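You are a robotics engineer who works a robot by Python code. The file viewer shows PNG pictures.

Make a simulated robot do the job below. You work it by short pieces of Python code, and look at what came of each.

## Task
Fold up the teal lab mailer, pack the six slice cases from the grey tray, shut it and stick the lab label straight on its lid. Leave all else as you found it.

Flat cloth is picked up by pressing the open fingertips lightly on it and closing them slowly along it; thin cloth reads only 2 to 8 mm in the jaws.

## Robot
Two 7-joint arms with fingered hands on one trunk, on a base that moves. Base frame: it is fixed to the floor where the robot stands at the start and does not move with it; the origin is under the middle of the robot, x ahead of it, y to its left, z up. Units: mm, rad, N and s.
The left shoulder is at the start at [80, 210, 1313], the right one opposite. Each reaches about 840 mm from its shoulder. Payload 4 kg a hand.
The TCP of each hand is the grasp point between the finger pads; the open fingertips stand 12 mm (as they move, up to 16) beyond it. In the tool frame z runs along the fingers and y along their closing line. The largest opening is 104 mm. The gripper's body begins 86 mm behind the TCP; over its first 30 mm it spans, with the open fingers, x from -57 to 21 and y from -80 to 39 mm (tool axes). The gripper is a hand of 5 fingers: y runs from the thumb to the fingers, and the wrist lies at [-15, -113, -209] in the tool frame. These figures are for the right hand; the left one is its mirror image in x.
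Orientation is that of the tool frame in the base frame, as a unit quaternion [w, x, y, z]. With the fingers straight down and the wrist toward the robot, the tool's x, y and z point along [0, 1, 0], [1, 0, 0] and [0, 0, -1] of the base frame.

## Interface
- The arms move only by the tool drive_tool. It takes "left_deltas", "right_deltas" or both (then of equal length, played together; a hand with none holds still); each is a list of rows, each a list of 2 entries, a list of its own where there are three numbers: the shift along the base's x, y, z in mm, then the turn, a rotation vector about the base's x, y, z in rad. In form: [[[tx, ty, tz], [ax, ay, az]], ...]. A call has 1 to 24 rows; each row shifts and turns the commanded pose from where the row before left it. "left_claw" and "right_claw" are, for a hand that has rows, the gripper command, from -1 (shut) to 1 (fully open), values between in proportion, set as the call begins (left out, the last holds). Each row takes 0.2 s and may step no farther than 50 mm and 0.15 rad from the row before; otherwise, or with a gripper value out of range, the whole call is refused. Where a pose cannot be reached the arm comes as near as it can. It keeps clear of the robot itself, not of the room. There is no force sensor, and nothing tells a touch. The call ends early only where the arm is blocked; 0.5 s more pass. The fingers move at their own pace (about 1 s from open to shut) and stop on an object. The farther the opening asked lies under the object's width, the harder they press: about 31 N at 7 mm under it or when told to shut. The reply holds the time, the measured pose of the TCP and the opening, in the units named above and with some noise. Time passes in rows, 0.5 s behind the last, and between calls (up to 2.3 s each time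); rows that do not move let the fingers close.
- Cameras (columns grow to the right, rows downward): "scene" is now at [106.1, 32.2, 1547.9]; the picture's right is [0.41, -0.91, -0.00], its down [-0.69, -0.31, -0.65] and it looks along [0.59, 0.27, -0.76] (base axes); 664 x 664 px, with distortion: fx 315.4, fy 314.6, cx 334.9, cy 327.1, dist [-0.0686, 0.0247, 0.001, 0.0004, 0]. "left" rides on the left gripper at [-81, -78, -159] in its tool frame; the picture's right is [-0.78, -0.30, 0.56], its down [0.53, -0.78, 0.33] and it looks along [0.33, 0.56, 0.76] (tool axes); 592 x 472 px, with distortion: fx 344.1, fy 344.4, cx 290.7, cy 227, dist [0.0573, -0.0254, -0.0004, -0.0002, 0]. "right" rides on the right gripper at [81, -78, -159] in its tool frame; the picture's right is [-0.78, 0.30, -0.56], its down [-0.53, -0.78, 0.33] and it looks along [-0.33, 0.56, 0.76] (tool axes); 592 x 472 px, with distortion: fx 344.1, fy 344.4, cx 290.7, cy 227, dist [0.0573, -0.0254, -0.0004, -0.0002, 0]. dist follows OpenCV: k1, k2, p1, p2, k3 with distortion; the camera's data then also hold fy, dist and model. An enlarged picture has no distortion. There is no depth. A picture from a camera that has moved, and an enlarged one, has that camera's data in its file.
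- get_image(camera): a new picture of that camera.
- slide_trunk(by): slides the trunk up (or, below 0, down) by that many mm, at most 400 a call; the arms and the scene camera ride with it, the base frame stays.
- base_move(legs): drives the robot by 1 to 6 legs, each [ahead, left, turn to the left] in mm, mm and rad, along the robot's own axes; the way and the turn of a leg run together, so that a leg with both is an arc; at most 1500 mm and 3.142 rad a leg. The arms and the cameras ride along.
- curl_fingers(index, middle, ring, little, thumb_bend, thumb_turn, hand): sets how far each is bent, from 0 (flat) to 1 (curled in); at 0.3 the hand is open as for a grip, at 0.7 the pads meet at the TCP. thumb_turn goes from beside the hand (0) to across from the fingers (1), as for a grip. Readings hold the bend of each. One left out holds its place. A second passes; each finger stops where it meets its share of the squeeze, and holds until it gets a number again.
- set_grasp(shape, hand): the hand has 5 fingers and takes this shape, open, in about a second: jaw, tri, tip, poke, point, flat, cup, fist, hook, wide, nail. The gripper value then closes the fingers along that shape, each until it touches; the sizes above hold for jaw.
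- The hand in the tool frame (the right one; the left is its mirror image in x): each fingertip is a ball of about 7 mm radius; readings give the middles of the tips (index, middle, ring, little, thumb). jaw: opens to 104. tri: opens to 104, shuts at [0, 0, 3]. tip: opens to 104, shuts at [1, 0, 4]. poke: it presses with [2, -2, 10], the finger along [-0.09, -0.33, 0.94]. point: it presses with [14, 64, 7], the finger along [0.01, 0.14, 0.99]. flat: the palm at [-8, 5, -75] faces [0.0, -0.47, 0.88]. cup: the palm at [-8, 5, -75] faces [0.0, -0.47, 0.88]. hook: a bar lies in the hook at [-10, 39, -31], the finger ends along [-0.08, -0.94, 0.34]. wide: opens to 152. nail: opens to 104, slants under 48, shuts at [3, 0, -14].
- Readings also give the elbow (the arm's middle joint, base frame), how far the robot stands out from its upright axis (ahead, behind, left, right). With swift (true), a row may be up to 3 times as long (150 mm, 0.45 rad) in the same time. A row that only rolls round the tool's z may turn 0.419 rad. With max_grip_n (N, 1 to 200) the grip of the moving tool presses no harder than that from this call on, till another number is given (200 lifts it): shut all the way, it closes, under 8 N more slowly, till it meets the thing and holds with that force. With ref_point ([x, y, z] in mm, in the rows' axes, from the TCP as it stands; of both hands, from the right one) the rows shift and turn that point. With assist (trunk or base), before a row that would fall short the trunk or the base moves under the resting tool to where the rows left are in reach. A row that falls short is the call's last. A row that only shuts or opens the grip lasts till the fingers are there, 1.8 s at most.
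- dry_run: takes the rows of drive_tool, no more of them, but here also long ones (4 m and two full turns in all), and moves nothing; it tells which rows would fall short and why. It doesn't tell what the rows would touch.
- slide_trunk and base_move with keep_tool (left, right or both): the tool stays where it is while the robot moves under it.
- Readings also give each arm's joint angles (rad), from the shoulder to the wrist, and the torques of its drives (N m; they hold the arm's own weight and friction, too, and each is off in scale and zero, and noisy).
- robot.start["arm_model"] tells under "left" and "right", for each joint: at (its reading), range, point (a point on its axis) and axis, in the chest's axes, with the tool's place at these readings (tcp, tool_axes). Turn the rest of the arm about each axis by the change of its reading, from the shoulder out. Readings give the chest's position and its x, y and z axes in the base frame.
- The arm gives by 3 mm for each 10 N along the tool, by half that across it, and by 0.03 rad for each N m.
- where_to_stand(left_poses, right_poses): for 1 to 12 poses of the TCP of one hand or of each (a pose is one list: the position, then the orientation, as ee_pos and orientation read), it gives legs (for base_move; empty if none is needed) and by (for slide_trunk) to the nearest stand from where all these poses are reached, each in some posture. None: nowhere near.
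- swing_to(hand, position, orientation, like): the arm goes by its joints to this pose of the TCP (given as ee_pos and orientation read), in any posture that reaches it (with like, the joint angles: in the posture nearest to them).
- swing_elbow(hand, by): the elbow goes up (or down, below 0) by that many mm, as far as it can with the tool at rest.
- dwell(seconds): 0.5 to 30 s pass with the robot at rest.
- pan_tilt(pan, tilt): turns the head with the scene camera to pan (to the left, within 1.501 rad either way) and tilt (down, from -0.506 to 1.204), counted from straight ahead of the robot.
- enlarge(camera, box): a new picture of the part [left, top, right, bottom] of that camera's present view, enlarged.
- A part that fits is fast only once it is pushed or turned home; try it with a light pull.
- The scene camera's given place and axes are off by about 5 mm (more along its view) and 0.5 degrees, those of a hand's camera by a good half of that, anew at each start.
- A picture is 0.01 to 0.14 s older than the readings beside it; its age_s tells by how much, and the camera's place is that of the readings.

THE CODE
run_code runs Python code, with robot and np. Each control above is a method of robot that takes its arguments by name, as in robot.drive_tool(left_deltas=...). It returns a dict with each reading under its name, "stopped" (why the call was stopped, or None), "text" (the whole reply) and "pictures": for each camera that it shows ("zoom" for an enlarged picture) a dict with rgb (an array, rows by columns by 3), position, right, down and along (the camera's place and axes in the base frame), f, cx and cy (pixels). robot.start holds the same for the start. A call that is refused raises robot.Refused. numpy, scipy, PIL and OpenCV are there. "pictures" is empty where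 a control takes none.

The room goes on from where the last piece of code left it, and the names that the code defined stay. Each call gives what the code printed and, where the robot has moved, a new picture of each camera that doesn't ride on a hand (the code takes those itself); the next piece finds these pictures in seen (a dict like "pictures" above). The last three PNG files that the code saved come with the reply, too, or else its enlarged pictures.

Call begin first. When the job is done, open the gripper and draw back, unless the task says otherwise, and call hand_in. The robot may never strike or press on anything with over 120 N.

Request:
begin()

```text
The code runs in /workdir/runs/start0.
clock: 0.0
left_ee_pos: [311.0, 344.7, 1045.5]
left_orientation: [0.0, 0.707, 0.707, -0.001]
left_gripper_width: 103.9
left_shape: jaw
left_bend: [0.3, 0.3, 0.3, 0.3, 0.3, 0.97]
left_fingertips: [[-5.7, 57.5, 2.8], [11.4, 58.3, 4.4], [27.6, 60.0, -0.3], [42.8, 57.3, -19.2], [-0.5, -59.3, 1.6]]
left_joint angles: [0.426, 0.127, 0.503, 2.337, 0.492, -1.986, -0.63]
left_joint torques: [-0.47, 3.8, 0.2, 4.06, 0.52, 0.66, 0.13]
left_elbow: [103.6, 208.8, 1012.5]
right_ee_pos: [534.6, -354.2, 1083.2]
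right_orientation: [0.0, 0.706, 0.708, -0.001]
right_gripper_width: 103.6
right_shape: jaw
right_bend: [0.3, 0.3, 0.3, 0.3, 0.3, 0.97]
right_fingertips: [[5.6, 58.0, 3.3], [-10.9, 59.0, 3.7], [-28.5, 59.1, 0.0], [-43.4, 57.4, -19.2], [0.3, -59.0, 1.5]]
right_joint angles: [0.642, 0.705, -0.274, 1.66, 0.401, -1.702, -0.19]
right_joint torques: [-0.44, 11.87, 0.91, 4.26, 0.26, 0.85, 0.03]
right_elbow: [221.4, -323.5, 1070.6]
trunk travel left (down, up): [-688.0, 152.0]
robot x, y, heading: [0.2, 1.3, 0.001]
stands out: [611.0, 270.0, 408.0, 418.0]
chest position: [2.3, 0.4, 1312.6]
chest axes: [[1.0, 0.0, -0.002], [0.0, 1.0, 0.0002], [0.002, -0.0002, 1.0]]
head pan, tilt: [0.421, 0.86]
at 0 s; pictures: scene
```

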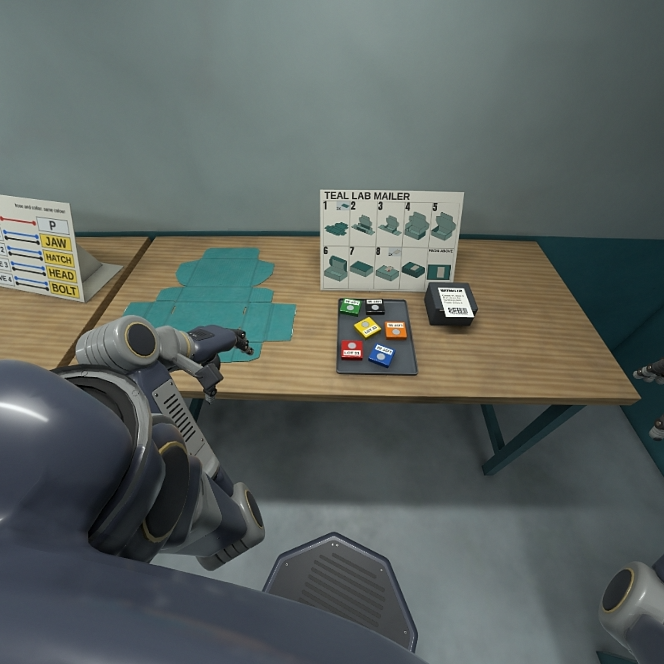

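```python
from PIL import Image
import cv2, os, json
def save(p,name):
    Image.fromarray(np.asarray(p['rgb']).astype(np.uint8)).save(name)
r=robot.enlarge(camera='scene',box=[312,165,472,305])
save(r['pictures']['zoom'],'card.png')
print(r['text'])
print({k:v for k,v in r['pictures']['zoom'].items() if k!='rgb'}, r['pictures']['zoom']['rgb'].shape)
r=robot.enlarge(camera='scene',box=[110,220,310,380])
save(r['pictures']['zoom'],'blank.png')
r=robot.enlarge(camera='scene',box=[325,260,495,390])
save(r['pictures']['zoom'],'tray.png')
print(robot.start.keys())
print(robot.start['arm_model'])
print({k:v for k,v in robot.start['pictures']['scene'].items() if k!='rgb'})
```

```text
4.04 times; it has an f, cx and cy of its own
{'position': array([ 106.1,   32.2, 1547.9]), 'right': array([ 0.4075, -0.9132, -0.001 ]), 'down': array([-0.6934, -0.3087, -0.651 ]), 'along': array([ 0.5942,  0.266 , -0.7591]), 'f': 1274.5, 'cx': 94.4, 'cy': 714.8, 'age_s': 0.032} (664, 664, 3)
dict_keys(['stopped', 'text', 'clock', 'left_ee_pos', 'left_orientation', 'left_gripper_width', 'left_shape', 'left_bend', 'left_fingertips', 'left_joint angles', 'left_joint torques', 'left_elbow', 'right_ee_pos', 'right_orientation', 'right_gripper_width', 'right_shape', 'right_bend', 'right_fingertips', 'right_joint angles', 'right_joint torques', 'right_elbow', 'trunk travel left (down, up)', 'robot x, y, heading', 'stands out', 'chest position', 'chest axes', 'head pan, tilt', 'pictures', 'arm_model'])
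{'left': {'at': [0.42656, 0.12671, 0.50265, 2.337, 0.49183, -1.98636, -0.62989], 'range': [[-1.8675, 1.8675], [-1.15192, 2.16421], [-2.56563, 2.56563], [0.03491, 2.56563], [-2.86234, 2.86234], [-2.00713, 2.00713], [-3.00197, 3.00197]], 'point': [[77.3, 210.3, 70.2], [77.4, 210.3, 0.2], [88.0, 215.0, -89.1], [100.7, 210.0, -299.6], [123.9, 249.9, -213.1], [194.4, 359.9, -56.4], [236.7, 359.9, -112.1]], 'axis': [[-0.002, 0.0002, 1.0], [0.4138, -0.9104, 0.001], [-0.117, -0.0521, 0.9918], [0.7975, -0.6, 0.0626], [-0.3453, -0.5391, -0.7682], [0.4694, -0.808, 0.3561], [-0.6041, 0.0002, 0.7969]], 'slides': [False, False, False, False, False, False, False], 'tcp': [308.5, 344.8, -265.2], 'tool_axes': [[0.0001, 1.0, -0.0003], [1.0, -0.0001, 0.0029], [0.0029, -0.0003, -1.0]]}, 'right': {'at': [0.64193, 0.70564, -0.27314, 1.66033, 0.40195, -1.701, -0.18972], 'range': [[-1.8675, 1.8675], [-1.15192, 2.16421], [-2.56563, 2.56563], [0.03491, 2.56563], [-2.86234, 2.86234], [-2.00713, 2.00713], [-3.00197, 3.00197]], 'point': [[77.3, -209.7, 70.3], [77.4, -209.7, 0.3], [124.3, -244.6, -68.1], [218.7, -321.8, -240.3], [274.0, -331.6, -159.9], [416.4, -369.7, -18.8], [458.6, -369.7, -74.6]], 'axis': [[0.002, -0.0002, -1.0], [-0.5988, -0.8009, -0.001], [0.5209, -0.3885, -0.7601], [-0.4124, -0.8942, 0.1744], [0.6978, -0.187, 0.6914], [-0.1504, -0.9821, -0.1138], [0.6038, -0.0001, -0.7971]], 'slides': [False, False, False, False, False, False, False], 'tcp': [530.4, -354.8, -227.8], 'tool_axes': [[0.0001, 1.0, -0.0001], [1.0, -0.0001, 0.0025], [0.0025, -0.0001, -1.0]]}}
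{'position': array([ 106.1,   32.2, 1547.9]), 'right': array([ 0.4075, -0.9132, -0.001 ]), 'down': array([-0.6934, -0.3087, -0.651 ]), 'along': array([ 0.5942,  0.266 , -0.7591]), 'f': 315.4, 'cx': 334.9, 'cy': 327.1, 'fy': 314.6, 'dist': array([-0.0686,  0.0247,  0.001 ,  0.0004,  0.    ]), 'model': 'radial', 'age_s': 0.032}
at 0 s; pictures: card.png, blank.png, tray.png
```

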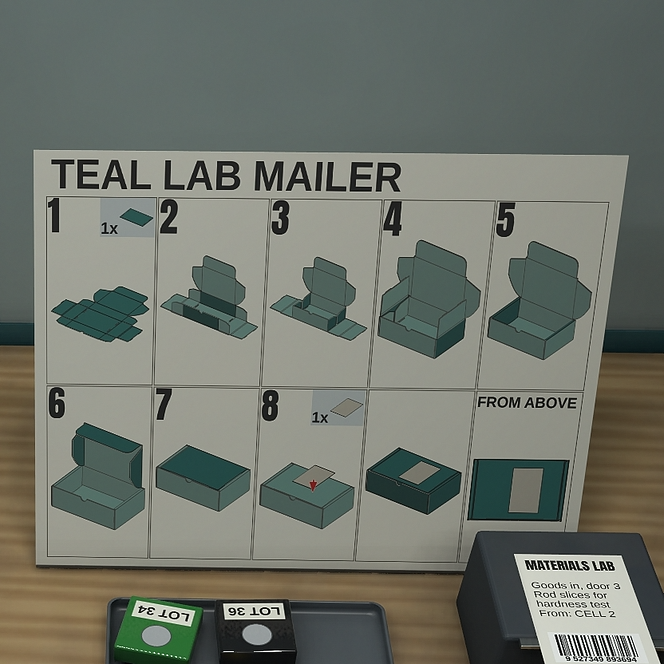

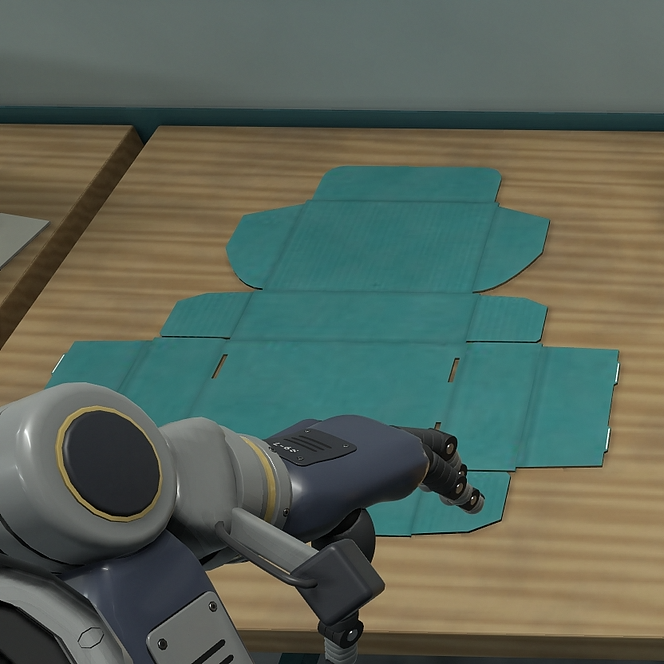

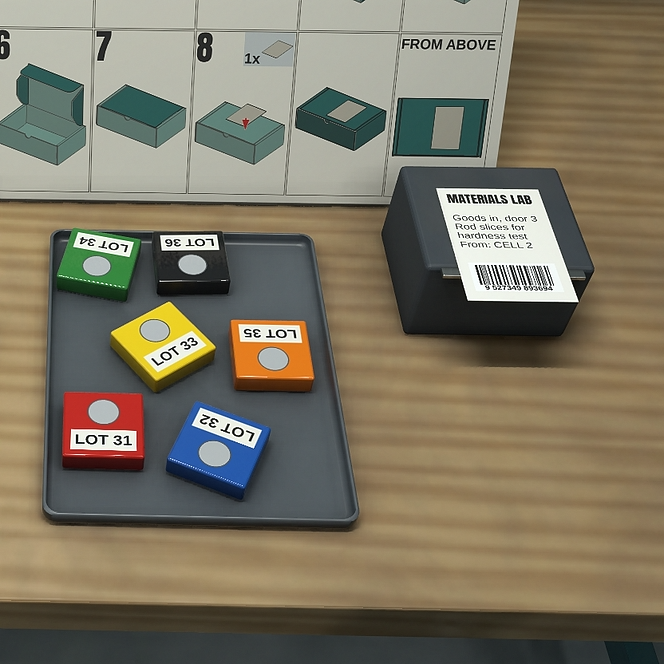

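```python
r=robot.enlarge(camera='scene',box=[318,195,394,271])
save(r['pictures']['zoom'],'c1.png')
r=robot.enlarge(camera='scene',box=[388,195,464,271])
save(r['pictures']['zoom'],'c2.png')
r=robot.enlarge(camera='scene',box=[318,232,394,308])
save(r['pictures']['zoom'],'c3.png')
print(r['text'])
```

```text
8.62 times; it has an f, cx and cy of its own
at 0 s; pictures: c1.png, c2.png, c3.png
```

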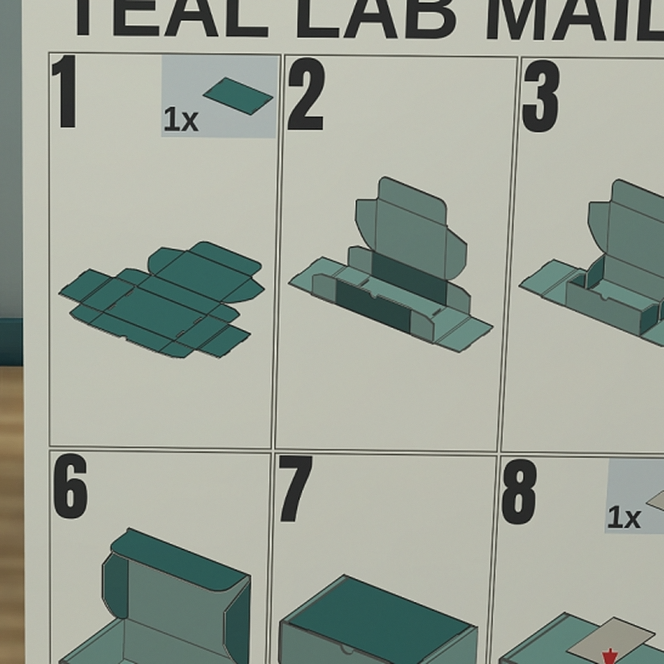

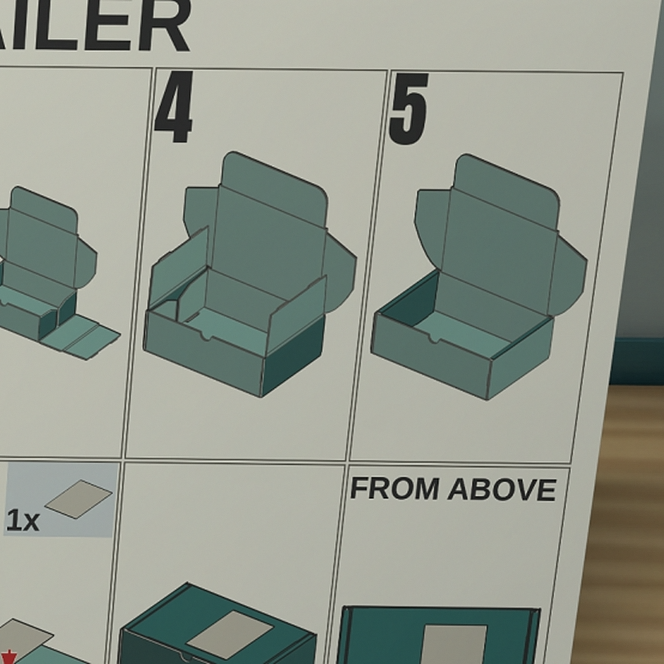

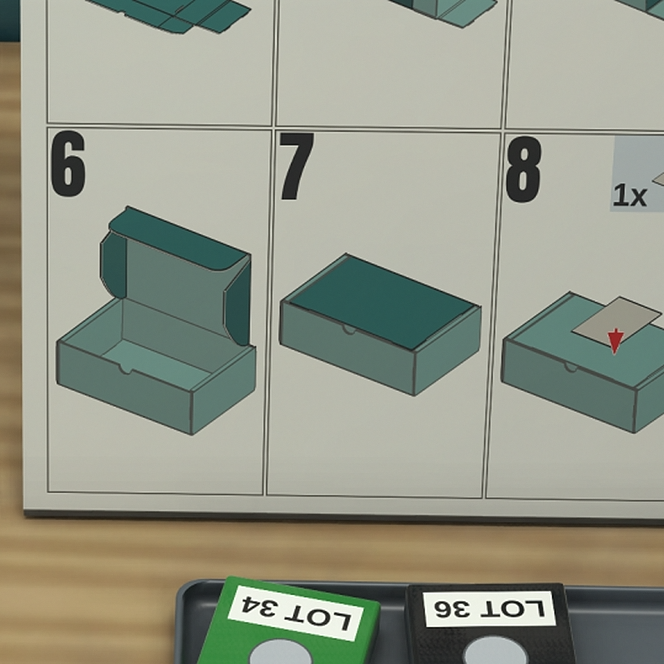

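```python
from scipy.spatial.transform import Rotation as Rot
np.set_printoptions(precision=3,suppress=True,linewidth=160)
def Kof(p):
    return np.array([[p['f'],0,p['cx']],[0,p.get('fy',p['f']),p['cy']],[0,0,1.]])
def Dof(p):
    return np.array(p['dist'],float) if 'dist' in p else np.zeros(5)
def Rof(p):
    return np.array([p['right'],p['down'],p['along']],float)
def ray(p,uv):
    x=cv2.undistortPointsIter(np.array([[uv]],float),Kof(p),Dof(p),None,None,(cv2.TERM_CRITERIA_COUNT|cv2.TERM_CRITERIA_EPS,50,1e-9))[0,0]
    d=Rof(p).T@np.array([x[0],x[1],1.])
    return np.array(p['position'],float),d/np.linalg.norm(d)
def onz(p,uv,z):
    o,d=ray(p,uv); return o+d*(z-o[2])/d[2]
def proj(p,X):
    X=np.atleast_2d(np.array(X,float))
    c=(X-np.array(p['position']))@Rof(p).T
    uv,_=cv2.projectPoints(c,np.zeros(3),np.zeros(3),Kof(p),Dof(p))
    return uv[:,0,:]
def tri(obs):
    A=np.zeros((3,3));b=np.zeros(3);rs=[]
    for p,uv in obs:
        o,d=ray(p,uv);M=np.eye(3)-np.outer(d,d);A+=M;b+=M@o;rs.append((o,M))
    X=np.linalg.solve(A,b)
    return X,[float(np.linalg.norm(M@(X-o))) for o,M in rs]
S0=robot.start['pictures']['scene']
for z in (700,750,800):
    print(z,[onz(S0,uv,z) for uv in [(640,402),(200,396),(536,241),(157,236),(220,310)]])
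pl=robot.get_image(camera='left')['pictures']['left'];save(pl,'l.png')
pr=robot.get_image(camera='right')['pictures']['right'];save(pr,'r.png')
print({k:v for k,v in pl.items() if k!='rgb'})
```

```text
700 [array([ 873.913, -643.349,  700.   ]), array([353.241, 589.814, 700.   ]), array([1662.518, -330.044,  700.   ]), array([ 953.781, 1363.489,  700.   ]), array([671.967, 758.067, 700.   ])]
750 [array([ 828.636, -603.513,  750.   ]), array([338.667, 556.932, 750.   ]), array([1570.737, -308.682,  750.   ]), array([ 903.794, 1284.984,  750.   ]), array([638.598, 715.264, 750.   ])]
800 [array([ 783.358, -563.676,  800.   ]), array([324.094, 524.05 , 800.   ]), array([1478.956, -287.321,  800.   ]), array([ 853.807, 1206.478,  800.   ]), array([605.229, 672.46 , 800.   ])]
{'position': array([ 233.6,  263.5, 1205.1]), 'right': array([-0.298, -0.776, -0.557]), 'down': array([-0.777,  0.535, -0.331]), 'along': array([ 0.555,  0.334, -0.762]), 'f': 344.1, 'cx': 290.7, 'cy': 227.0, 'fy': 344.4, 'dist': array([ 0.057, -0.025, -0.   , -0.   ,  0.   ]), 'model': 'radial', 'age_s': 0.052}
at 0 s; pictures: l.png, r.png
```

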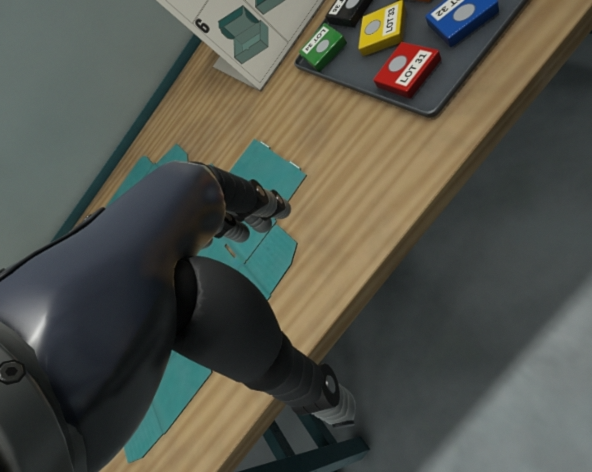

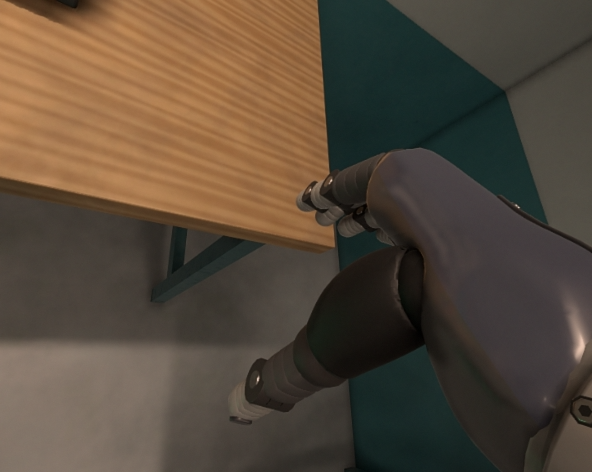

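```python
print(tri([(S0,(640.5,399)),(pr,(333,247))]))
# blank right side outer corners
print(tri([(S0,(296.5,305)),(pl,(253.5,139))]))
print(tri([(S0,(292,340.5)),(pl,(306.5,174))]))
print(tri([(S0,(417,374)),(pl,(540,-20))]))
print(tri([(S0,(337,373)),(pl,(432,115))]))
print(tri([(S0,(321,290)),(pl,(260,89))]))
```

```text
(array([ 774.559, -545.35 ,  824.211]), [3.0720802022449822, 3.07208020224496])
(array([693.628, 427.896, 842.293]), [0.7451745151415656, 0.7451745151415653])
(array([566.287, 372.868, 835.383]), [1.0623757081908471, 1.062375708190904])
(array([615.885,  14.631, 810.961]), [3.1486941147602163, 3.1486941147601084])
(array([503.439, 204.389, 859.873]), [1.7548412803523867, 1.7548412803523927])
(array([776.855, 380.581, 851.317]), [1.5283638950556586, 1.5283638950557503])
at 0 s; pictures: none, as the robot has not moved
```

```python
TH=0.417
def setTH(t):
    global TH,RT
    TH=t; RT=Rot.from_euler('z',TH).as_matrix()   # table->base
setTH(TH)
def T2B(p): return np.array(p,float)@RT.T
def B2T(p): return np.array(p,float)@RT
def q2R(q): return Rot.from_quat([q[1],q[2],q[3],q[0]]).as_matrix()
def R2q(R):
    q=Rot.from_matrix(R).as_quat(); return [float(q[3]),float(q[0]),float(q[1]),float(q[2])]
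ST=dict(robot.start)
def upd(r):
    for k,v in r.items():
        if k not in('pictures',): ST[k]=v
    return r
def meas(h):
    return B2T(ST[h+'_ee_pos']), RT.T@q2R(ST[h+'_orientation'])
CMD={}
def sync(h=None):
    for k in ([h] if h else ['left','right']):
        CMD[k]=(np.array(ST[k+'_ee_pos'],float),q2R(ST[k+'_orientation']))
sync()
def cmd(h): return B2T(CMD[h][0]),RT.T@CMD[h][1]
def tips(h):
    p,R=meas(h); return p+np.array(ST[h+'_fingertips'])@R.T
def rv(R): return Rot.from_matrix(R).as_rotvec()
def Rv(v): return Rot.from_rotvec(v).as_matrix()
def Rx(a): return Rv([np.radians(a),0,0])
def Ry(a): return Rv([0,np.radians(a),0])
def Rz(a): return Rv([0,0,np.radians(a)])
DOWN=np.array([[0,1,0],[1,0,0],[0,0,-1.]]).T
def show():
    for h in('left','right'):
        p,R=meas(h);c,Rc=cmd(h)
        print(h,'pos',p.round(1),'err',(p-c).round(1),'rot err',rv(R@Rc.T).round(3),'w',ST[h+'_gripper_width'],'q',np.round(ST[h+'_joint angles'],2))
def path(L=None,R=None,step=30,astep=0.12,lclaw=None,rclaw=None,dry=False,quiet=False,**kw):
    """L,R: lists of (pos,Rmat) waypoints in the table frame, equal length if both"""
    W={h:w for h,w in(('left',L),('right',R)) if w is not None}
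    n=len(list(W.values())[0])
    cur={h:CMD[h] for h in W}; rows={h:[] for h in W}; poses={h:[] for h in W}
    for i in range(n):
        tg={};k=1
        for h in W:
            p,Rm=W[h][i]
            p=cur[h][0] if p is None else T2B(p); Rm=cur[h][1] if Rm is None else RT@Rm
            tg[h]=(p,Rm)
            k=max(k,int(np.ceil(np.linalg.norm(p-cur[h][0])/step-1e-6)),int(np.ceil(np.linalg.norm(rv(Rm@cur[h][1].T))/astep-1e-6)))
        for h in W:
            dp=(tg[h][0]-cur[h][0])/k; dr=rv(tg[h][1]@cur[h][1].T)/k
            for j in range(k):
                rows[h].append([dp.tolist(),dr.tolist()]); poses[h].append((cur[h][0]+dp*(j+1),Rv(dr*(j+1))@cur[h][1]))
            cur[h]=tg[h]
    N=len(list(rows.values())[0])
    if dry:
        r=robot.dry_run(**{h+'_deltas':rows[h][:24] for h in W}); print(N,r['text']); return r
    for s in range(0,N,24):
        a={h+'_deltas':rows[h][s:s+24] for h in W}
        if s==0:
            if lclaw is not None:a['left_claw']=lclaw
            if rclaw is not None:a['right_claw']=rclaw
        a.update(kw)
        r=upd(robot.drive_tool(**a))
        for h in W: CMD[h]=poses[h][min(s+24,N)-1]
        if r['stopped']:
            print('STOPPED',r['stopped']); print(r['text']); 
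            for h in W: sync(h)
            raise RuntimeError('stopped')
    if not quiet: show()
    return r
def mv(h,p=None,R=None,claw=None,**kw):
    if h=='left': return path(L=[(p,R)],lclaw=claw,**kw)
    return path(R=[(p,R)],rclaw=claw,**kw)
def pic(c,name=None):
    p=robot.get_image(camera=c)['pictures'][c]
    if name: save(p,name)
    return p
def zoom(c,box,name=None):
    p=robot.enlarge(camera=c,box=[int(b) for b in box])['pictures']['zoom']
    if name: save(p,name)
    return p
r=path(L=[(B2T([311,330,1090]),None)],R=[(B2T([311,-330,1090]),None)])
print(r['text'])
```

```text
left pos [ 418.7  175.8 1091.3] err [0.7 0.  1.3] rot err [0. 0. 0.] w 103.9 q [ 1.53  0.39 -0.74  2.4   0.78 -2.01 -0.18]
right pos [ 149.4 -428.9 1089.1] err [-1.3 -1.2 -0.9] rot err [0. 0. 0.] w 103.6 q [ 1.52  0.38 -0.71  2.4   0.77 -2.01 -0.2 ]
clock: 2.9
left_ee_pos: [311.6, 330.3, 1091.3]
left_orientation: [0.0, 0.707, 0.707, -0.001]
left_gripper_width: 103.9
left_shape: jaw
left_bend: [0.3, 0.3, 0.3, 0.3, 0.3, 0.97]
left_fingertips: [[-5.7, 57.5, 2.8], [11.4, 58.3, 4.4], [27.6, 60.0, -0.3], [42.8, 57.3, -19.2], [-0.5, -59.3, 1.6]]
left_joint angles: [1.534, 0.394, -0.735, 2.405, 0.782, -2.011, -0.176]
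left_joint torques: [-0.39, 4.5, 1.33, 2.58, 0.26, 0.89, 0.15]
left_elbow: [70.2, 311.6, 1028.9]
right_ee_pos: [310.3, -331.6, 1089.1]
right_orientation: [0.0, 0.706, 0.708, -0.001]
right_gripper_width: 103.6
right_shape: jaw
right_bend: [0.3, 0.3, 0.3, 0.3, 0.3, 0.97]
right_fingertips: [[5.6, 58.0, 3.3], [-10.9, 59.0, 3.7], [-28.5, 59.1, 0.0], [-43.4, 57.4, -19.2], [0.3, -59.0, 1.5]]
right_joint angles: [1.525, 0.375, -0.714, 2.403, 0.771, -2.014, -0.204]
right_joint torques: [-0.88, 5.17, 0.98, 2.54, 0.31, 0.74, 0.07]
right_elbow: [71.2, -307.3, 1027.4]
left joints allow a turn about the tool's z of: [3.84, -0.524]
right joints allow a turn about the tool's z of: [0.524, -3.84]
trunk travel left (down, up): [-688.0, 152.0]
robot x, y, heading: [0.2, 1.3, 0.001]
stands out: [387.0, 270.0, 392.0, 394.0]
chest position: [2.1, 0.1, 1314.4]
chest axes: [[1.0, 0.0, -0.0012], [0.0, 1.0, 0.0], [0.0012, 0.0, 1.0]]
head pan, tilt: [0.421, 0.86]
at 3 s; pictures: scene
```

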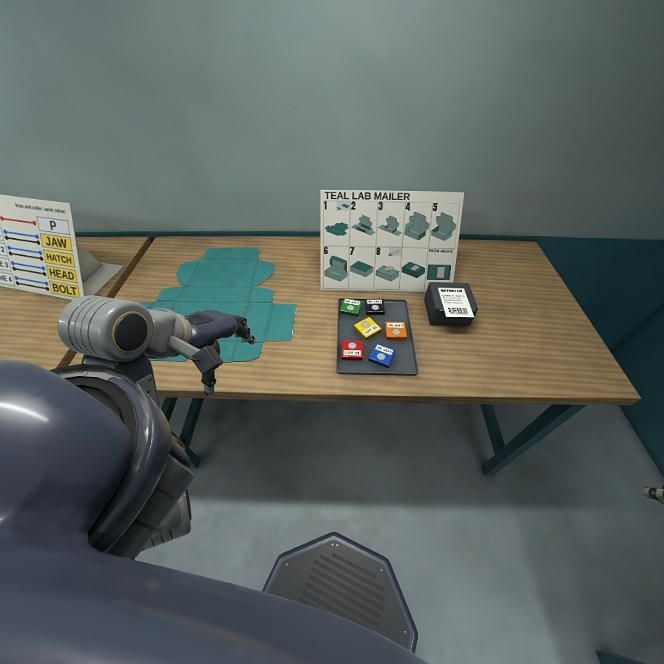

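```python
r=upd(robot.base_move(legs=[[0,0,0.416],[130,346,0]]));print(r['text'])
r=upd(robot.pan_tilt(pan=0,tilt=1.0))
sync()
S1=pic('scene')
print({k:v for k,v in S1.items() if k!='rgb'})
show()
```

```text
clock: 6.9
left_ee_pos: [132.2, 788.5, 1090.6]
left_orientation: [-0.001, 0.546, 0.838, -0.002]
left_gripper_width: 103.9
left_shape: jaw
left_bend: [0.3, 0.3, 0.3, 0.3, 0.3, 0.97]
left_fingertips: [[-5.7, 57.5, 2.8], [11.4, 58.3, 4.4], [27.6, 60.0, -0.3], [42.8, 57.3, -19.2], [-0.5, -59.3, 1.6]]
left_joint angles: [1.534, 0.396, -0.735, 2.405, 0.784, -2.011, -0.176]
left_joint torques: [-0.33, 4.78, 1.53, 2.66, 0.19, 0.81, 0.14]
left_elbow: [-80.7, 673.8, 1030.8]
right_ee_pos: [398.3, 182.9, 1089.2]
right_orientation: [-0.001, 0.546, 0.838, -0.001]
right_gripper_width: 103.6
right_shape: jaw
right_bend: [0.3, 0.3, 0.3, 0.3, 0.3, 0.97]
right_fingertips: [[5.6, 58.0, 3.3], [-10.9, 59.0, 3.7], [-28.5, 59.1, 0.0], [-43.4, 57.4, -19.2], [0.3, -59.0, 1.5]]
right_joint angles: [1.525, 0.377, -0.714, 2.403, 0.771, -2.016, -0.202]
right_joint torques: [-0.42, 5.14, 0.66, 2.52, 0.26, 0.78, 0.05]
right_elbow: [170.9, 107.6, 1029.4]
trunk travel left (down, up): [-688.0, 152.0]
robot x, y, heading: [-21.6, 360.0, 0.418]
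stands out: [388.0, 270.0, 393.0, 393.0]
chest position: [-18.1, 362.5, 1312.3]
chest axes: [[0.9151, 0.4033, -0.0016], [-0.4033, 0.9151, -0.0007], [0.0012, 0.0013, 1.0]]
head pan, tilt: [0.421, 0.86]
{'position': array([  74.2,  402.3, 1537.2]), 'right': array([ 0.405, -0.914,  0.   ]), 'down': array([-0.77 , -0.341, -0.539]), 'along': array([ 0.493,  0.218, -0.842]), 'f': 315.4, 'cx': 334.9, 'cy': 327.1, 'fy': 314.6, 'dist': array([-0.069,  0.025,  0.001,  0.   ,  0.   ]), 'model': 'radial', 'age_s': 0.045}
left pos [ 439.8  666.9 1091.1] err [0. 0. 0.] rot err [0. 0. 0.] w 103.9 q [ 1.53  0.4  -0.74  2.4   0.78 -2.01 -0.18]
right pos [ 437.1    5.4 1088.7] err [0. 0. 0.] rot err [0. 0. 0.] w 103.6 q [ 1.52  0.38 -0.71  2.4   0.77 -2.02 -0.2 ]
at 8 s; pictures: scene
```

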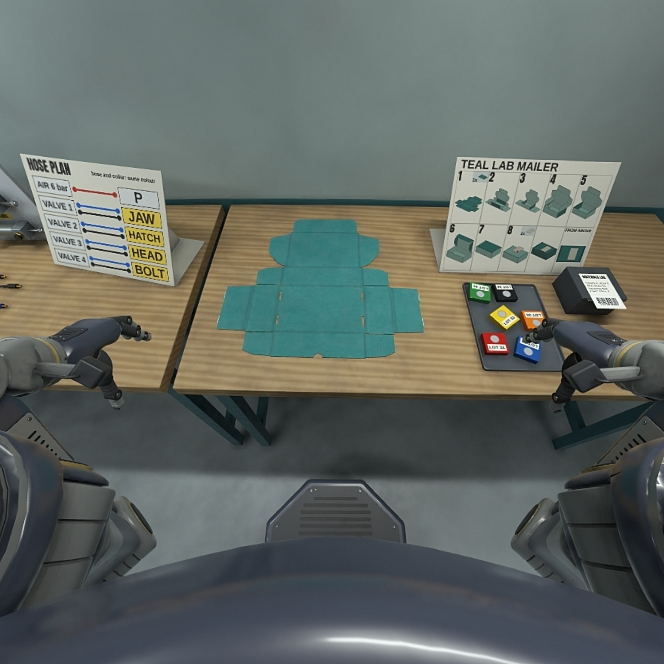

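```python
Z1=zoom('scene',[208,180,432,404],'z1.png')
Z2=zoom('scene',[320,255,430,365],'z2.png')
Z3=zoom('scene',[210,255,320,365],'z3.png')
for a,b in [((296.5,305),(416.5,289)),((292,340.5),(422.5,332)),((321,290),(439,271)),((157,236),(230,205)),((337,373),(484,369)),((260,248),(354,220))]:
    X,e=tri([(S0,a),(S1,b)]);print(B2T(X),e)
```

```text
[796.876 108.07  851.979] [0.18765980466916637, 0.18765980466889598]
[659.298 110.376 846.537] [1.5949958811484306, 1.5949958811485003]
[860.354  33.847 857.189] [0.3418008004448031, 0.3418008004446551]
[1198.897  712.31   842.019] [2.939097758539633, 2.939097758539419]
[544.947 -17.047 860.471] [0.14768997000497405, 0.1476899700051508]
[1104.099  272.995  845.999] [1.5331258324979145, 1.5331258324978576]
at 8 s; pictures: z1.png, z2.png, z3.png
```

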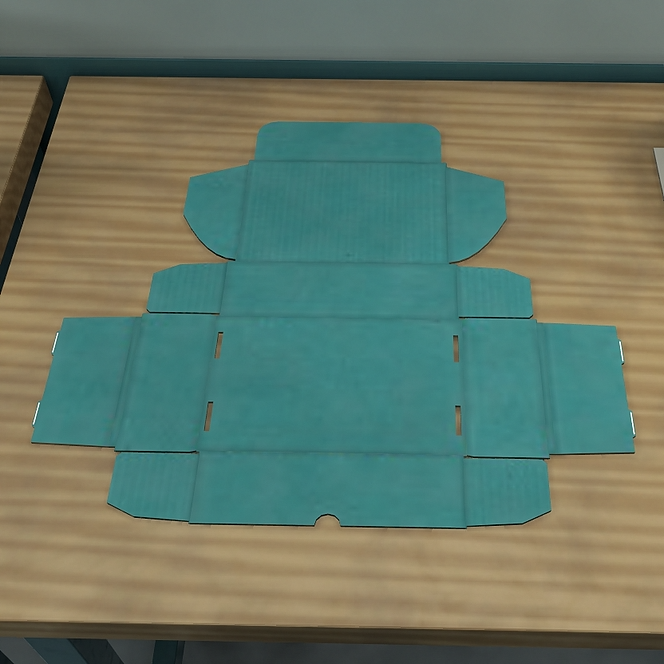

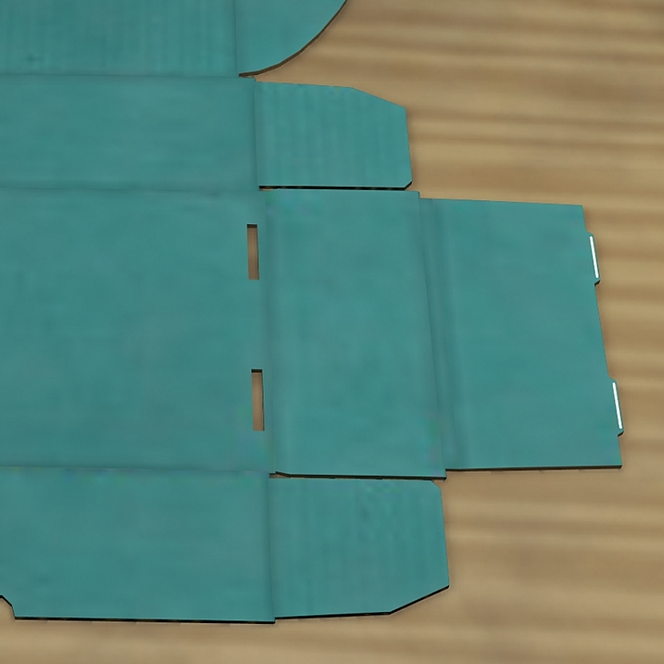

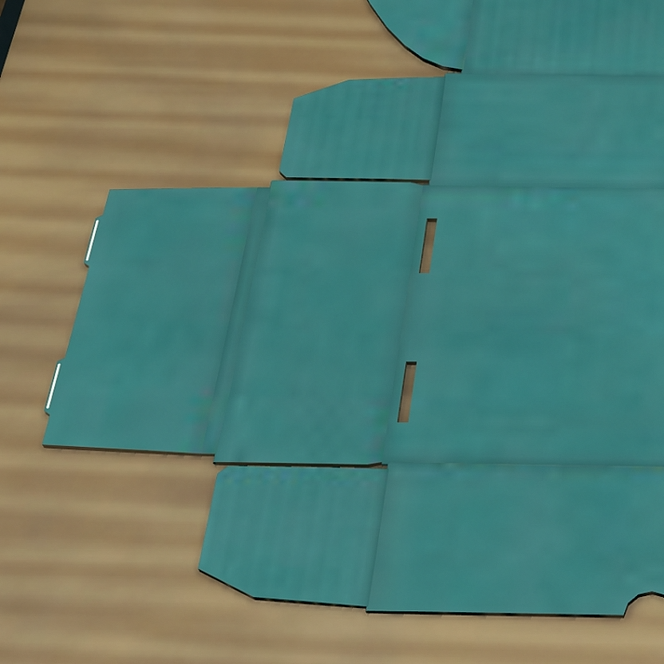

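```python
def ortho(p,z,x0,x1,y0,y1,s=1.5,name=None,grid=50):
    # image: up = +X(table), left = +Y
    xs=np.arange(x1,x0,-1/s); ys=np.arange(y1,y0,-1/s)
    Xg,Yg=np.meshgrid(xs,ys,indexing='ij')
    P=T2B(np.stack([Xg.ravel(),Yg.ravel(),np.full(Xg.size,z)],1))
    c=(P-np.array(p['position']))@Rof(p).T
    x=c[:,0]/c[:,2];y=c[:,1]/c[:,2];k1,k2,p1,p2,k3=Dof(p);r2=x*x+y*y;f=1+k1*r2+k2*r2*r2
    xd=x*f+2*p1*x*y+p2*(r2+2*x*x);yd=y*f+p1*(r2+2*y*y)+2*p2*x*y
    K=Kof(p)
    im=cv2.remap(np.asarray(p['rgb']).astype(np.uint8),(K[0,0]*xd+K[0,2]).reshape(Xg.shape).astype(np.float32),(K[1,1]*yd+K[1,2]).reshape(Xg.shape).astype(np.float32),cv2.INTER_CUBIC)
    if grid:
        for x in np.arange(np.ceil(x0/grid)*grid,x1,grid):
            r=int(round((x1-x)*s)); cv2.line(im,(0,r),(8,r),(255,255,0),1); cv2.putText(im,str(int(x)),(10,r+4),0,0.4,(255,255,0),1)
            for y in np.arange(np.ceil(y0/grid)*grid,y1,grid):
                cv2.circle(im,(int(round((y1-y)*s)),r),1,(255,0,0),-1)
        for y in np.arange(np.ceil(y0/grid)*grid,y1,grid):
            c_=int(round((y1-y)*s)); cv2.line(im,(c_,0),(c_,8),(255,255,0),1); cv2.putText(im,str(int(y)),(c_-12,20),0,0.4,(255,255,0),1)
    if name: Image.fromarray(im).save(name)
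    return im
def onzT(p,uv,z): return B2T(onz(p,uv,z))
_=ortho(Z1,850,460,1220,60,720,1.4,'o.png')
for n,uv in dict(frontL=(189,523),frontR=(467,528),baseFL=(198,451),baseFR=(464,456),baseBL=(219,316),baseBR=(460,319),backL=(226,262),backR=(457,264),lidL=(249,161),lidR=(446,164),flapL=(262,122),flapR=(437,125),edgeL=(0,621),edgeR=(663,632),farL=(70,76),farR=(663,82)).items():
    print(n,onzT(Z1,uv,850).round(1))
```

```text
frontL [585.1 496.1 850. ]
frontR [580.3 261.9 850. ]
baseFL [656.5 496.1 850. ]
baseFR [651.2 260.8 850. ]
baseBL [811.6 491.9 850. ]
baseBR [807.8 256.6 850. ]
backL [883.1 491.4 850. ]
backR [880.3 256.1 850. ]
lidL [1034.7  479.4  850. ]
lidR [1029.7  261.2  850. ]
flapL [1100.6  469.4  850. ]
flapR [1095.3  268.8  850. ]
edgeL [498.1 636.2 850. ]
edgeR [488.9 112.6 850. ]
farL [1184.5  705.   850. ]
farR [1173.1   -3.   850. ]
at 8 s; pictures: o.png
```

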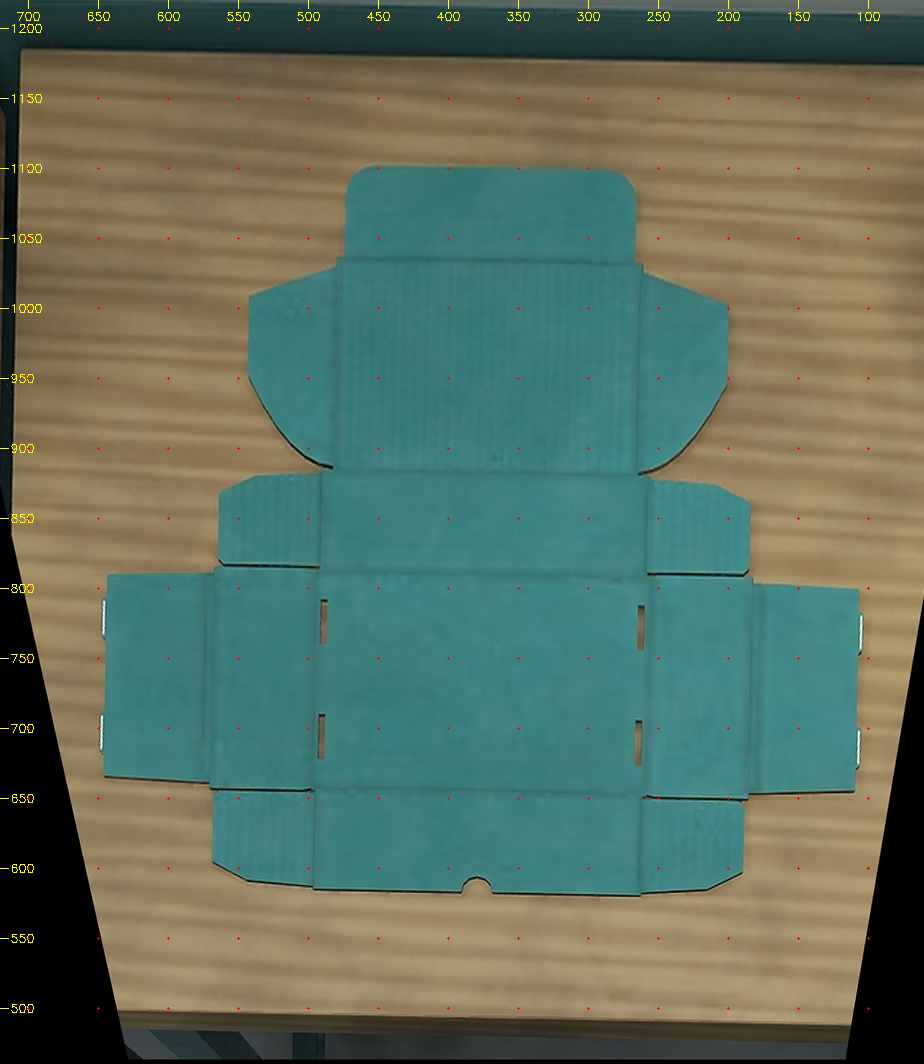

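```python
setTH(0.400)
print('robot',B2T(ST['robot x, y, heading'][:2]+[0]) if isinstance(ST['robot x, y, heading'],list) else ST['robot x, y, heading'])
for n,uv in dict(frontL=(189,523),frontR=(467,528),baseFL=(198,451),baseFR=(464,456),baseBL=(219,316),baseBR=(460,319),backL=(226,262),backR=(457,264),lidL=(249,161),lidR=(446,164),flapL=(262,122),flapR=(437,125),edgeL=(0,621),edgeR=(663,632),farL=(70,76),farR=(663,82)).items():
    print(n,onzT(Z1,uv,850).round(1))
path(L=[([600,520,1020],DOWN)],R=[([600,200,1020],DOWN)])
for sh in ['nail','poke','point','tip']:
    r=upd(robot.set_grasp(shape=sh,hand='right'))
    print(sh,ST['right_bend'],ST['right_fingertips'],ST['right_gripper_width'])
r=upd(robot.set_grasp(shape='nail',hand='right'))
path(R=[(None,None)],rclaw=-0.3)
print(ST['right_bend'],ST['right_fingertips'],ST['right_gripper_width'])
pl=pic('left','l.png');pr=pic('right','r.png')
```

```text
robot [120.204 340.032   0.   ]
frontL [576.5 506.  850. ]
frontR [575.8 271.8 850. ]
baseFL [648.  507.2 850. ]
baseFR [646.7 271.8 850. ]
baseBL [803.1 505.6 850. ]
baseBR [803.3 270.3 850. ]
backL [874.6 506.4 850. ]
backR [875.8 271.  850. ]
lidL [1026.4  496.9  850. ]
lidR [1025.2  278.6  850. ]
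flapL [1092.4  488.1  850. ]
flapR [1090.6  287.4  850. ]
edgeL [487.3 644.6 850. ]
edgeR [487.  120.9 850. ]
farL [1172.4  725.   850. ]
farR [1173.    16.9  850. ]
left pos [ 599.6  520.9 1020.9] err [-0.4  0.9  0.9] rot err [-0.004 -0.005 -0.003] w 103.9 q [ 0.79  0.5  -1.04  1.98  0.24 -1.58  0.41]
right pos [ 598.   202.4 1021.7] err [-2.   2.4  1.7] rot err [-0.003  0.001  0.004] w 103.6 q [ 0.68  0.5  -1.05  1.98  0.16 -1.63  0.52]
nail [0.31, 0.9, 0.93, 0.93, 0.3, 0.97] [[-0.9, 58.0, 2.3], [-9.0, -4.1, -41.4], [-24.9, -7.0, -52.1], [-36.5, -8.6, -57.4], [0.3, -59.0, 1.5]] 98.0
poke [0.68, 0.9, 0.92, 0.93, 1.0, 0.97] [[1.4, 6.3, 4.4], [-9.1, -2.7, -42.5], [-25.1, -7.7, -50.3], [-39.1, -9.6, -56.6], [9.3, 0.9, -39.0]] 0.0
point [0.26, 0.98, 0.97, 0.96, 1.0, 0.56] [[13.8, 65.7, -0.7], [-9.5, -7.3, -55.0], [-25.0, -9.6, -57.1], [-39.1, -11.3, -61.4], [18.6, 33.9, -27.3]] 0.0
tip [0.31, 0.94, 0.97, 0.98, 0.34, 0.97] [[0.4, 59.1, 2.0], [-9.0, -3.9, -48.4], [-25.2, -7.4, -57.8], [-36.1, -8.4, -63.7], [1.8, -55.2, 3.2]] 92.5
left pos [ 601.   520.4 1021.1] err [1.  0.4 1.1] rot err [-0.002 -0.001 -0.001] w 103.9 q [ 0.78  0.51 -1.04  1.97  0.24 -1.59  0.42]
right pos [ 598.   202.3 1021.4] err [-2.   2.3  1.4] rot err [-0.    -0.    -0.003] w 36.6 q [ 0.67  0.5  -1.05  1.99  0.15 -1.64  0.53]
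[0.66, 0.93, 0.95, 0.96, 0.46, 1.0] [[1.7, 25.7, -14.4], [-8.8, -4.6, -47.3], [-24.9, -7.1, -55.5], [-35.7, -7.9, -62.0], [1.9, -26.1, -14.7]] 36.6
at 19 s; pictures: scene, l.png, r.png
```

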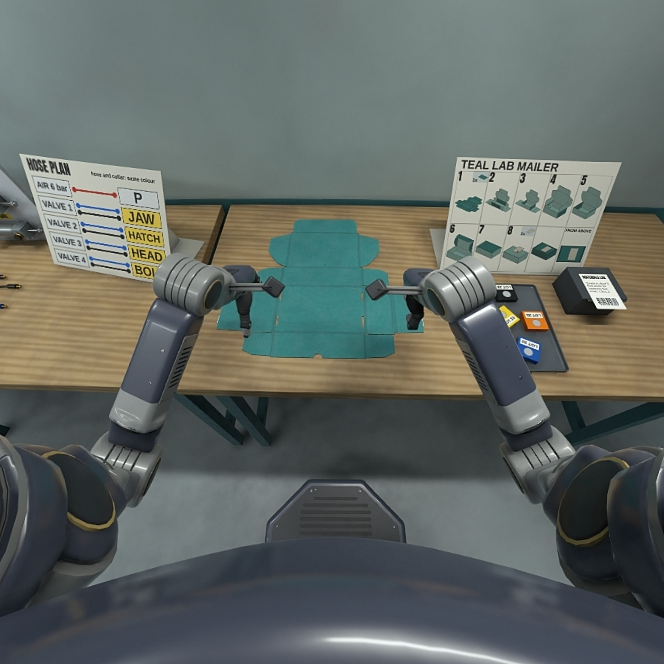

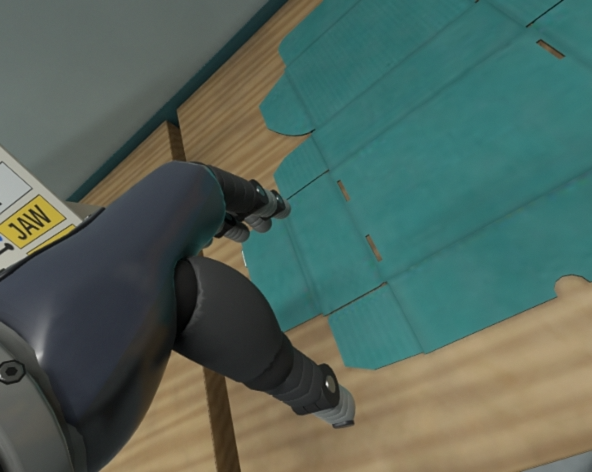

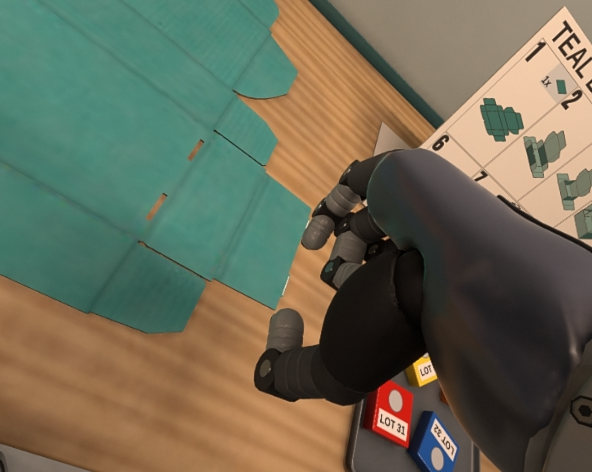

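```python
_=zoom('right',[230,150,410,410],'r.png')
ZL=zoom('left',[320,160,420,280],'l.png')
ZR=zoom('right',[130,125,230,245],'r2.png')
```

```text
at 19 s; pictures: r.png, l.png, r2.png
```

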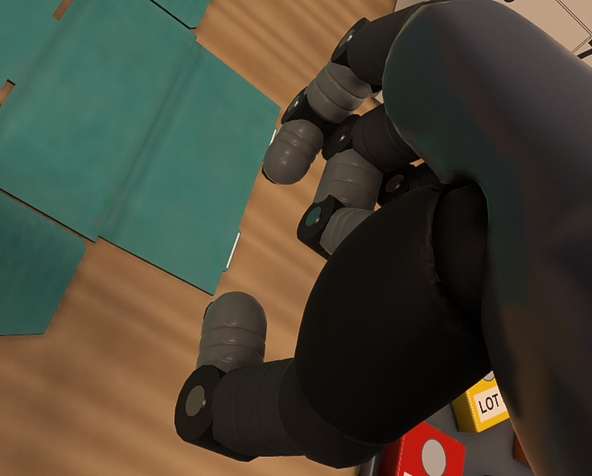

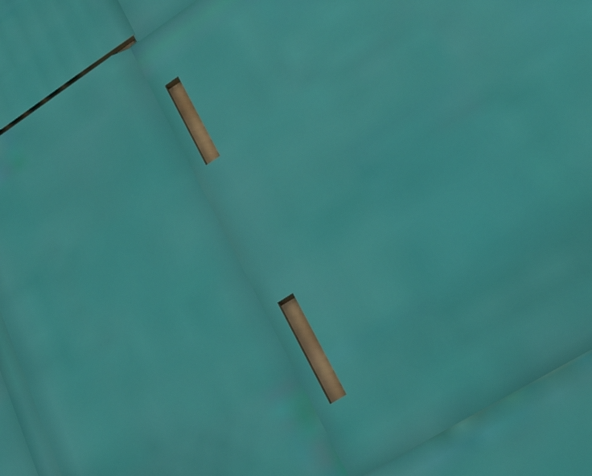

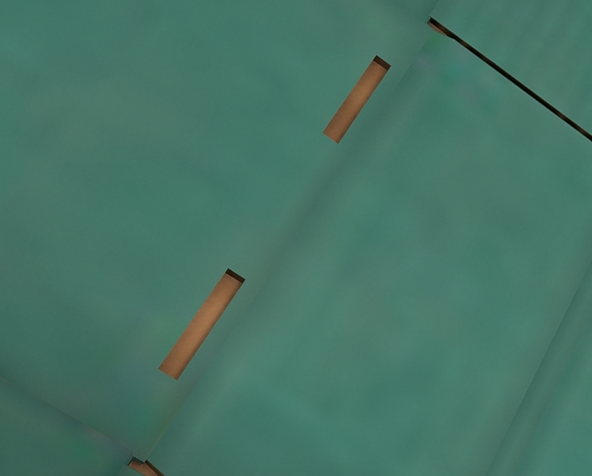

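```python
for a,b in [((Z3,(404,422)),(ZL,(338,399))),((Z3,(425,273)),(ZL,(213,160))),((Z2,(258.5,431)),(ZR,(168,374))),((Z2,(254,279)),(ZR,(331,138))),((Z2,(258.5,431)),(pl,(0,0)))][:4]:
    X,e=tri([a,b]);print(B2T(X),e)
X,e=tri([(Z2,(254,279)),(ZR,(331,138))])
print(proj(pl,X))
ZL2=zoom('left',[510,10,592,90],'l.png')
path(L=[([620,480,1010],Rz(-100)@DOWN)],R=[([620,250,960],DOWN)],dry=True)
```

```text
[652.124 496.621 876.175] [1.1584950415122086, 1.1584950415122697]
[722.162 494.058 886.815] [1.387406859076016, 1.3874068590760948]
[669.782 279.009 850.49 ] [3.538815652750072, 3.5388156527499484]
[724.664 280.502 890.299] [3.9729866186988554, 3.972986618698983]
[[572.114  43.591]]
15 every row is in reach
left fingertips at the last pose, as now bent (base frame): [[391.0, 626.0, 1006.0], [408.0, 629.0, 1005.0], [425.0, 632.0, 1009.0], [439.0, 638.0, 1028.0], [371.0, 741.0, 1007.0]]
right fingertips at the last pose, as now bent (base frame): [[495.0, 484.0, 975.0], [472.0, 462.0, 1008.0], [475.0, 446.0, 1016.0], [478.0, 435.0, 1023.0], [447.0, 462.0, 976.0]]
at 19 s; pictures: scene, l.png
```

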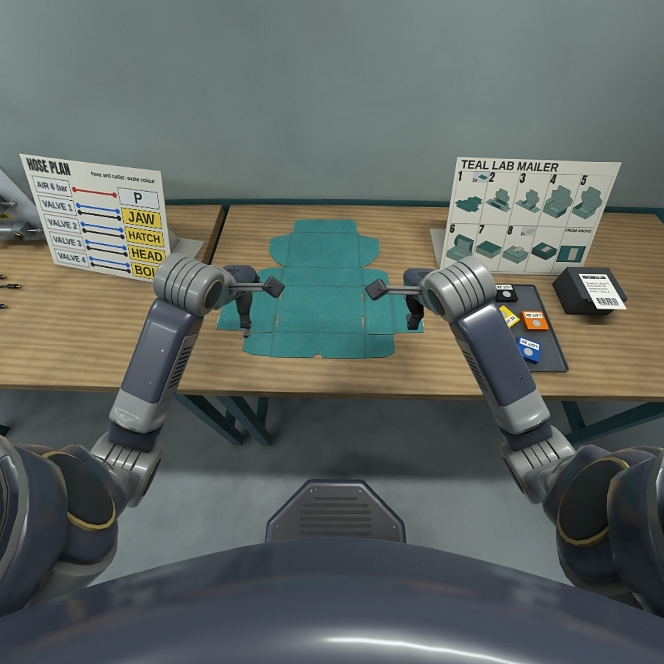

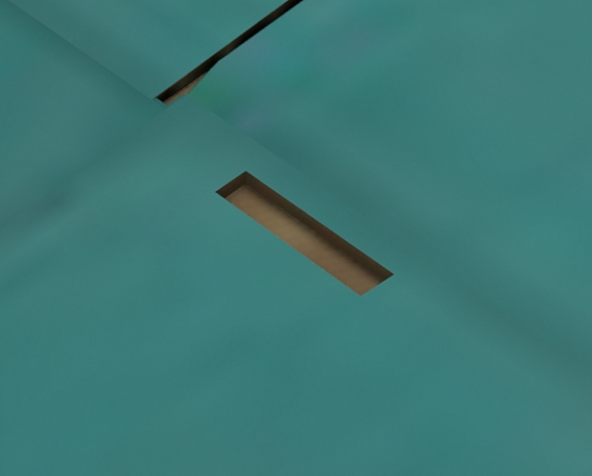

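```python
for a,b in [((ZL2,(378,284.5)),(ZR,(168,374))),((ZL2,(231.5,181.5)),(ZR,(236.5,274)))]:
    X,e=tri([a,b]);print(B2T(X),e)
for p_,uv in [(ZL,(338,399)),(ZL,(213,160)),(ZR,(168,374)),(ZR,(331,138)),(Z3,(404,422)),(Z3,(425,273)),(Z2,(258.5,431)),(Z2,(254,279)),(ZL2,(378,284.5))]:
    print(onzT(p_,uv,850).round(1))
path(L=[([620,480,1010],Rz(-100)@DOWN)],R=[([620,230,960],DOWN)])
pl=pic('left','l.png')
```

```text
[677.728 293.05  902.21 ] [29.194998204691565, 29.194998204691608]
[709.269 291.937 896.621] [27.79135202008838, 27.79135202008811]
[663.2 502.7 850. ]
[746.5 502.1 850. ]
[671.8 282.1 850. ]
[758.3 281.7 850. ]
[669.2 501.6 850. ]
[751.2 501.5 850. ]
[668.1 275.9 850. ]
[750.8 275.4 850. ]
[745.5 271.2 850. ]
left pos [ 620.9  480.2 1008.4] err [ 0.9  0.2 -1.6] rot err [-0.003  0.003  0.003] w 103.9 q [ 0.59  0.96 -0.98  1.24  1.42 -1.67 -1.28]
right pos [617.1 230.7 960.6] err [-2.9  0.7  0.6] rot err [ 0.    -0.    -0.003] w 36.6 q [ 0.63  0.44 -1.13  1.81  0.05 -1.44  0.6 ]
at 23 s; pictures: scene, l.png
```

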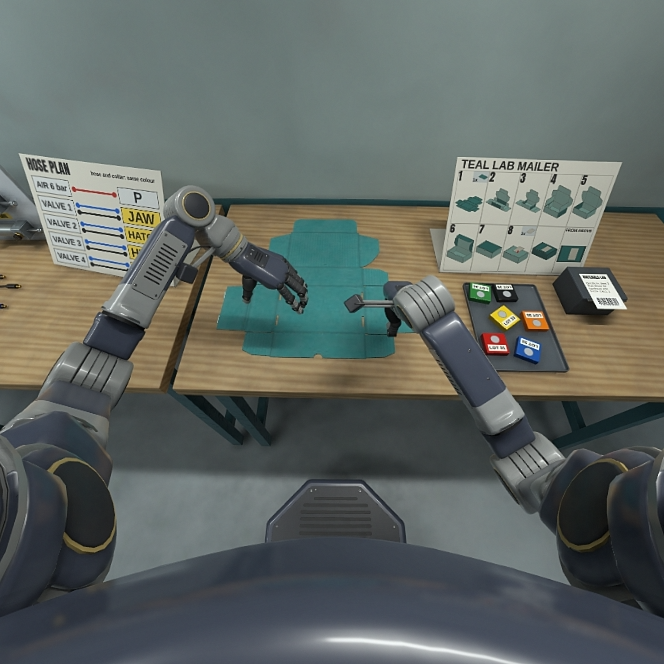

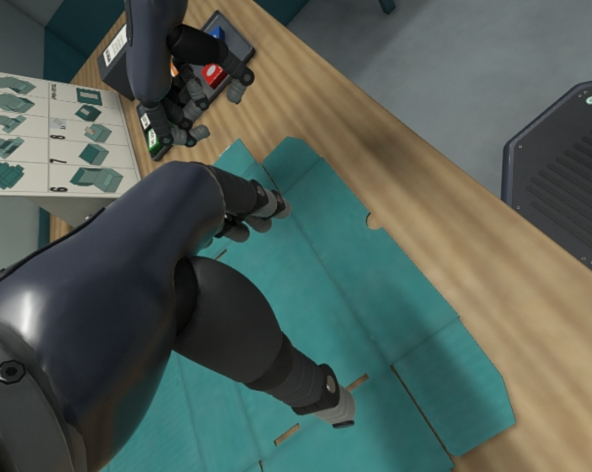

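```python
_=zoom('left',[150,60,270,160],'l.png')
_=zoom('left',[300,370,380,440],'l2.png')
_=zoom('left',[230,170,310,250],'l3.png')
```

```text
at 23 s; pictures: l.png, l2.png, l3.png
```

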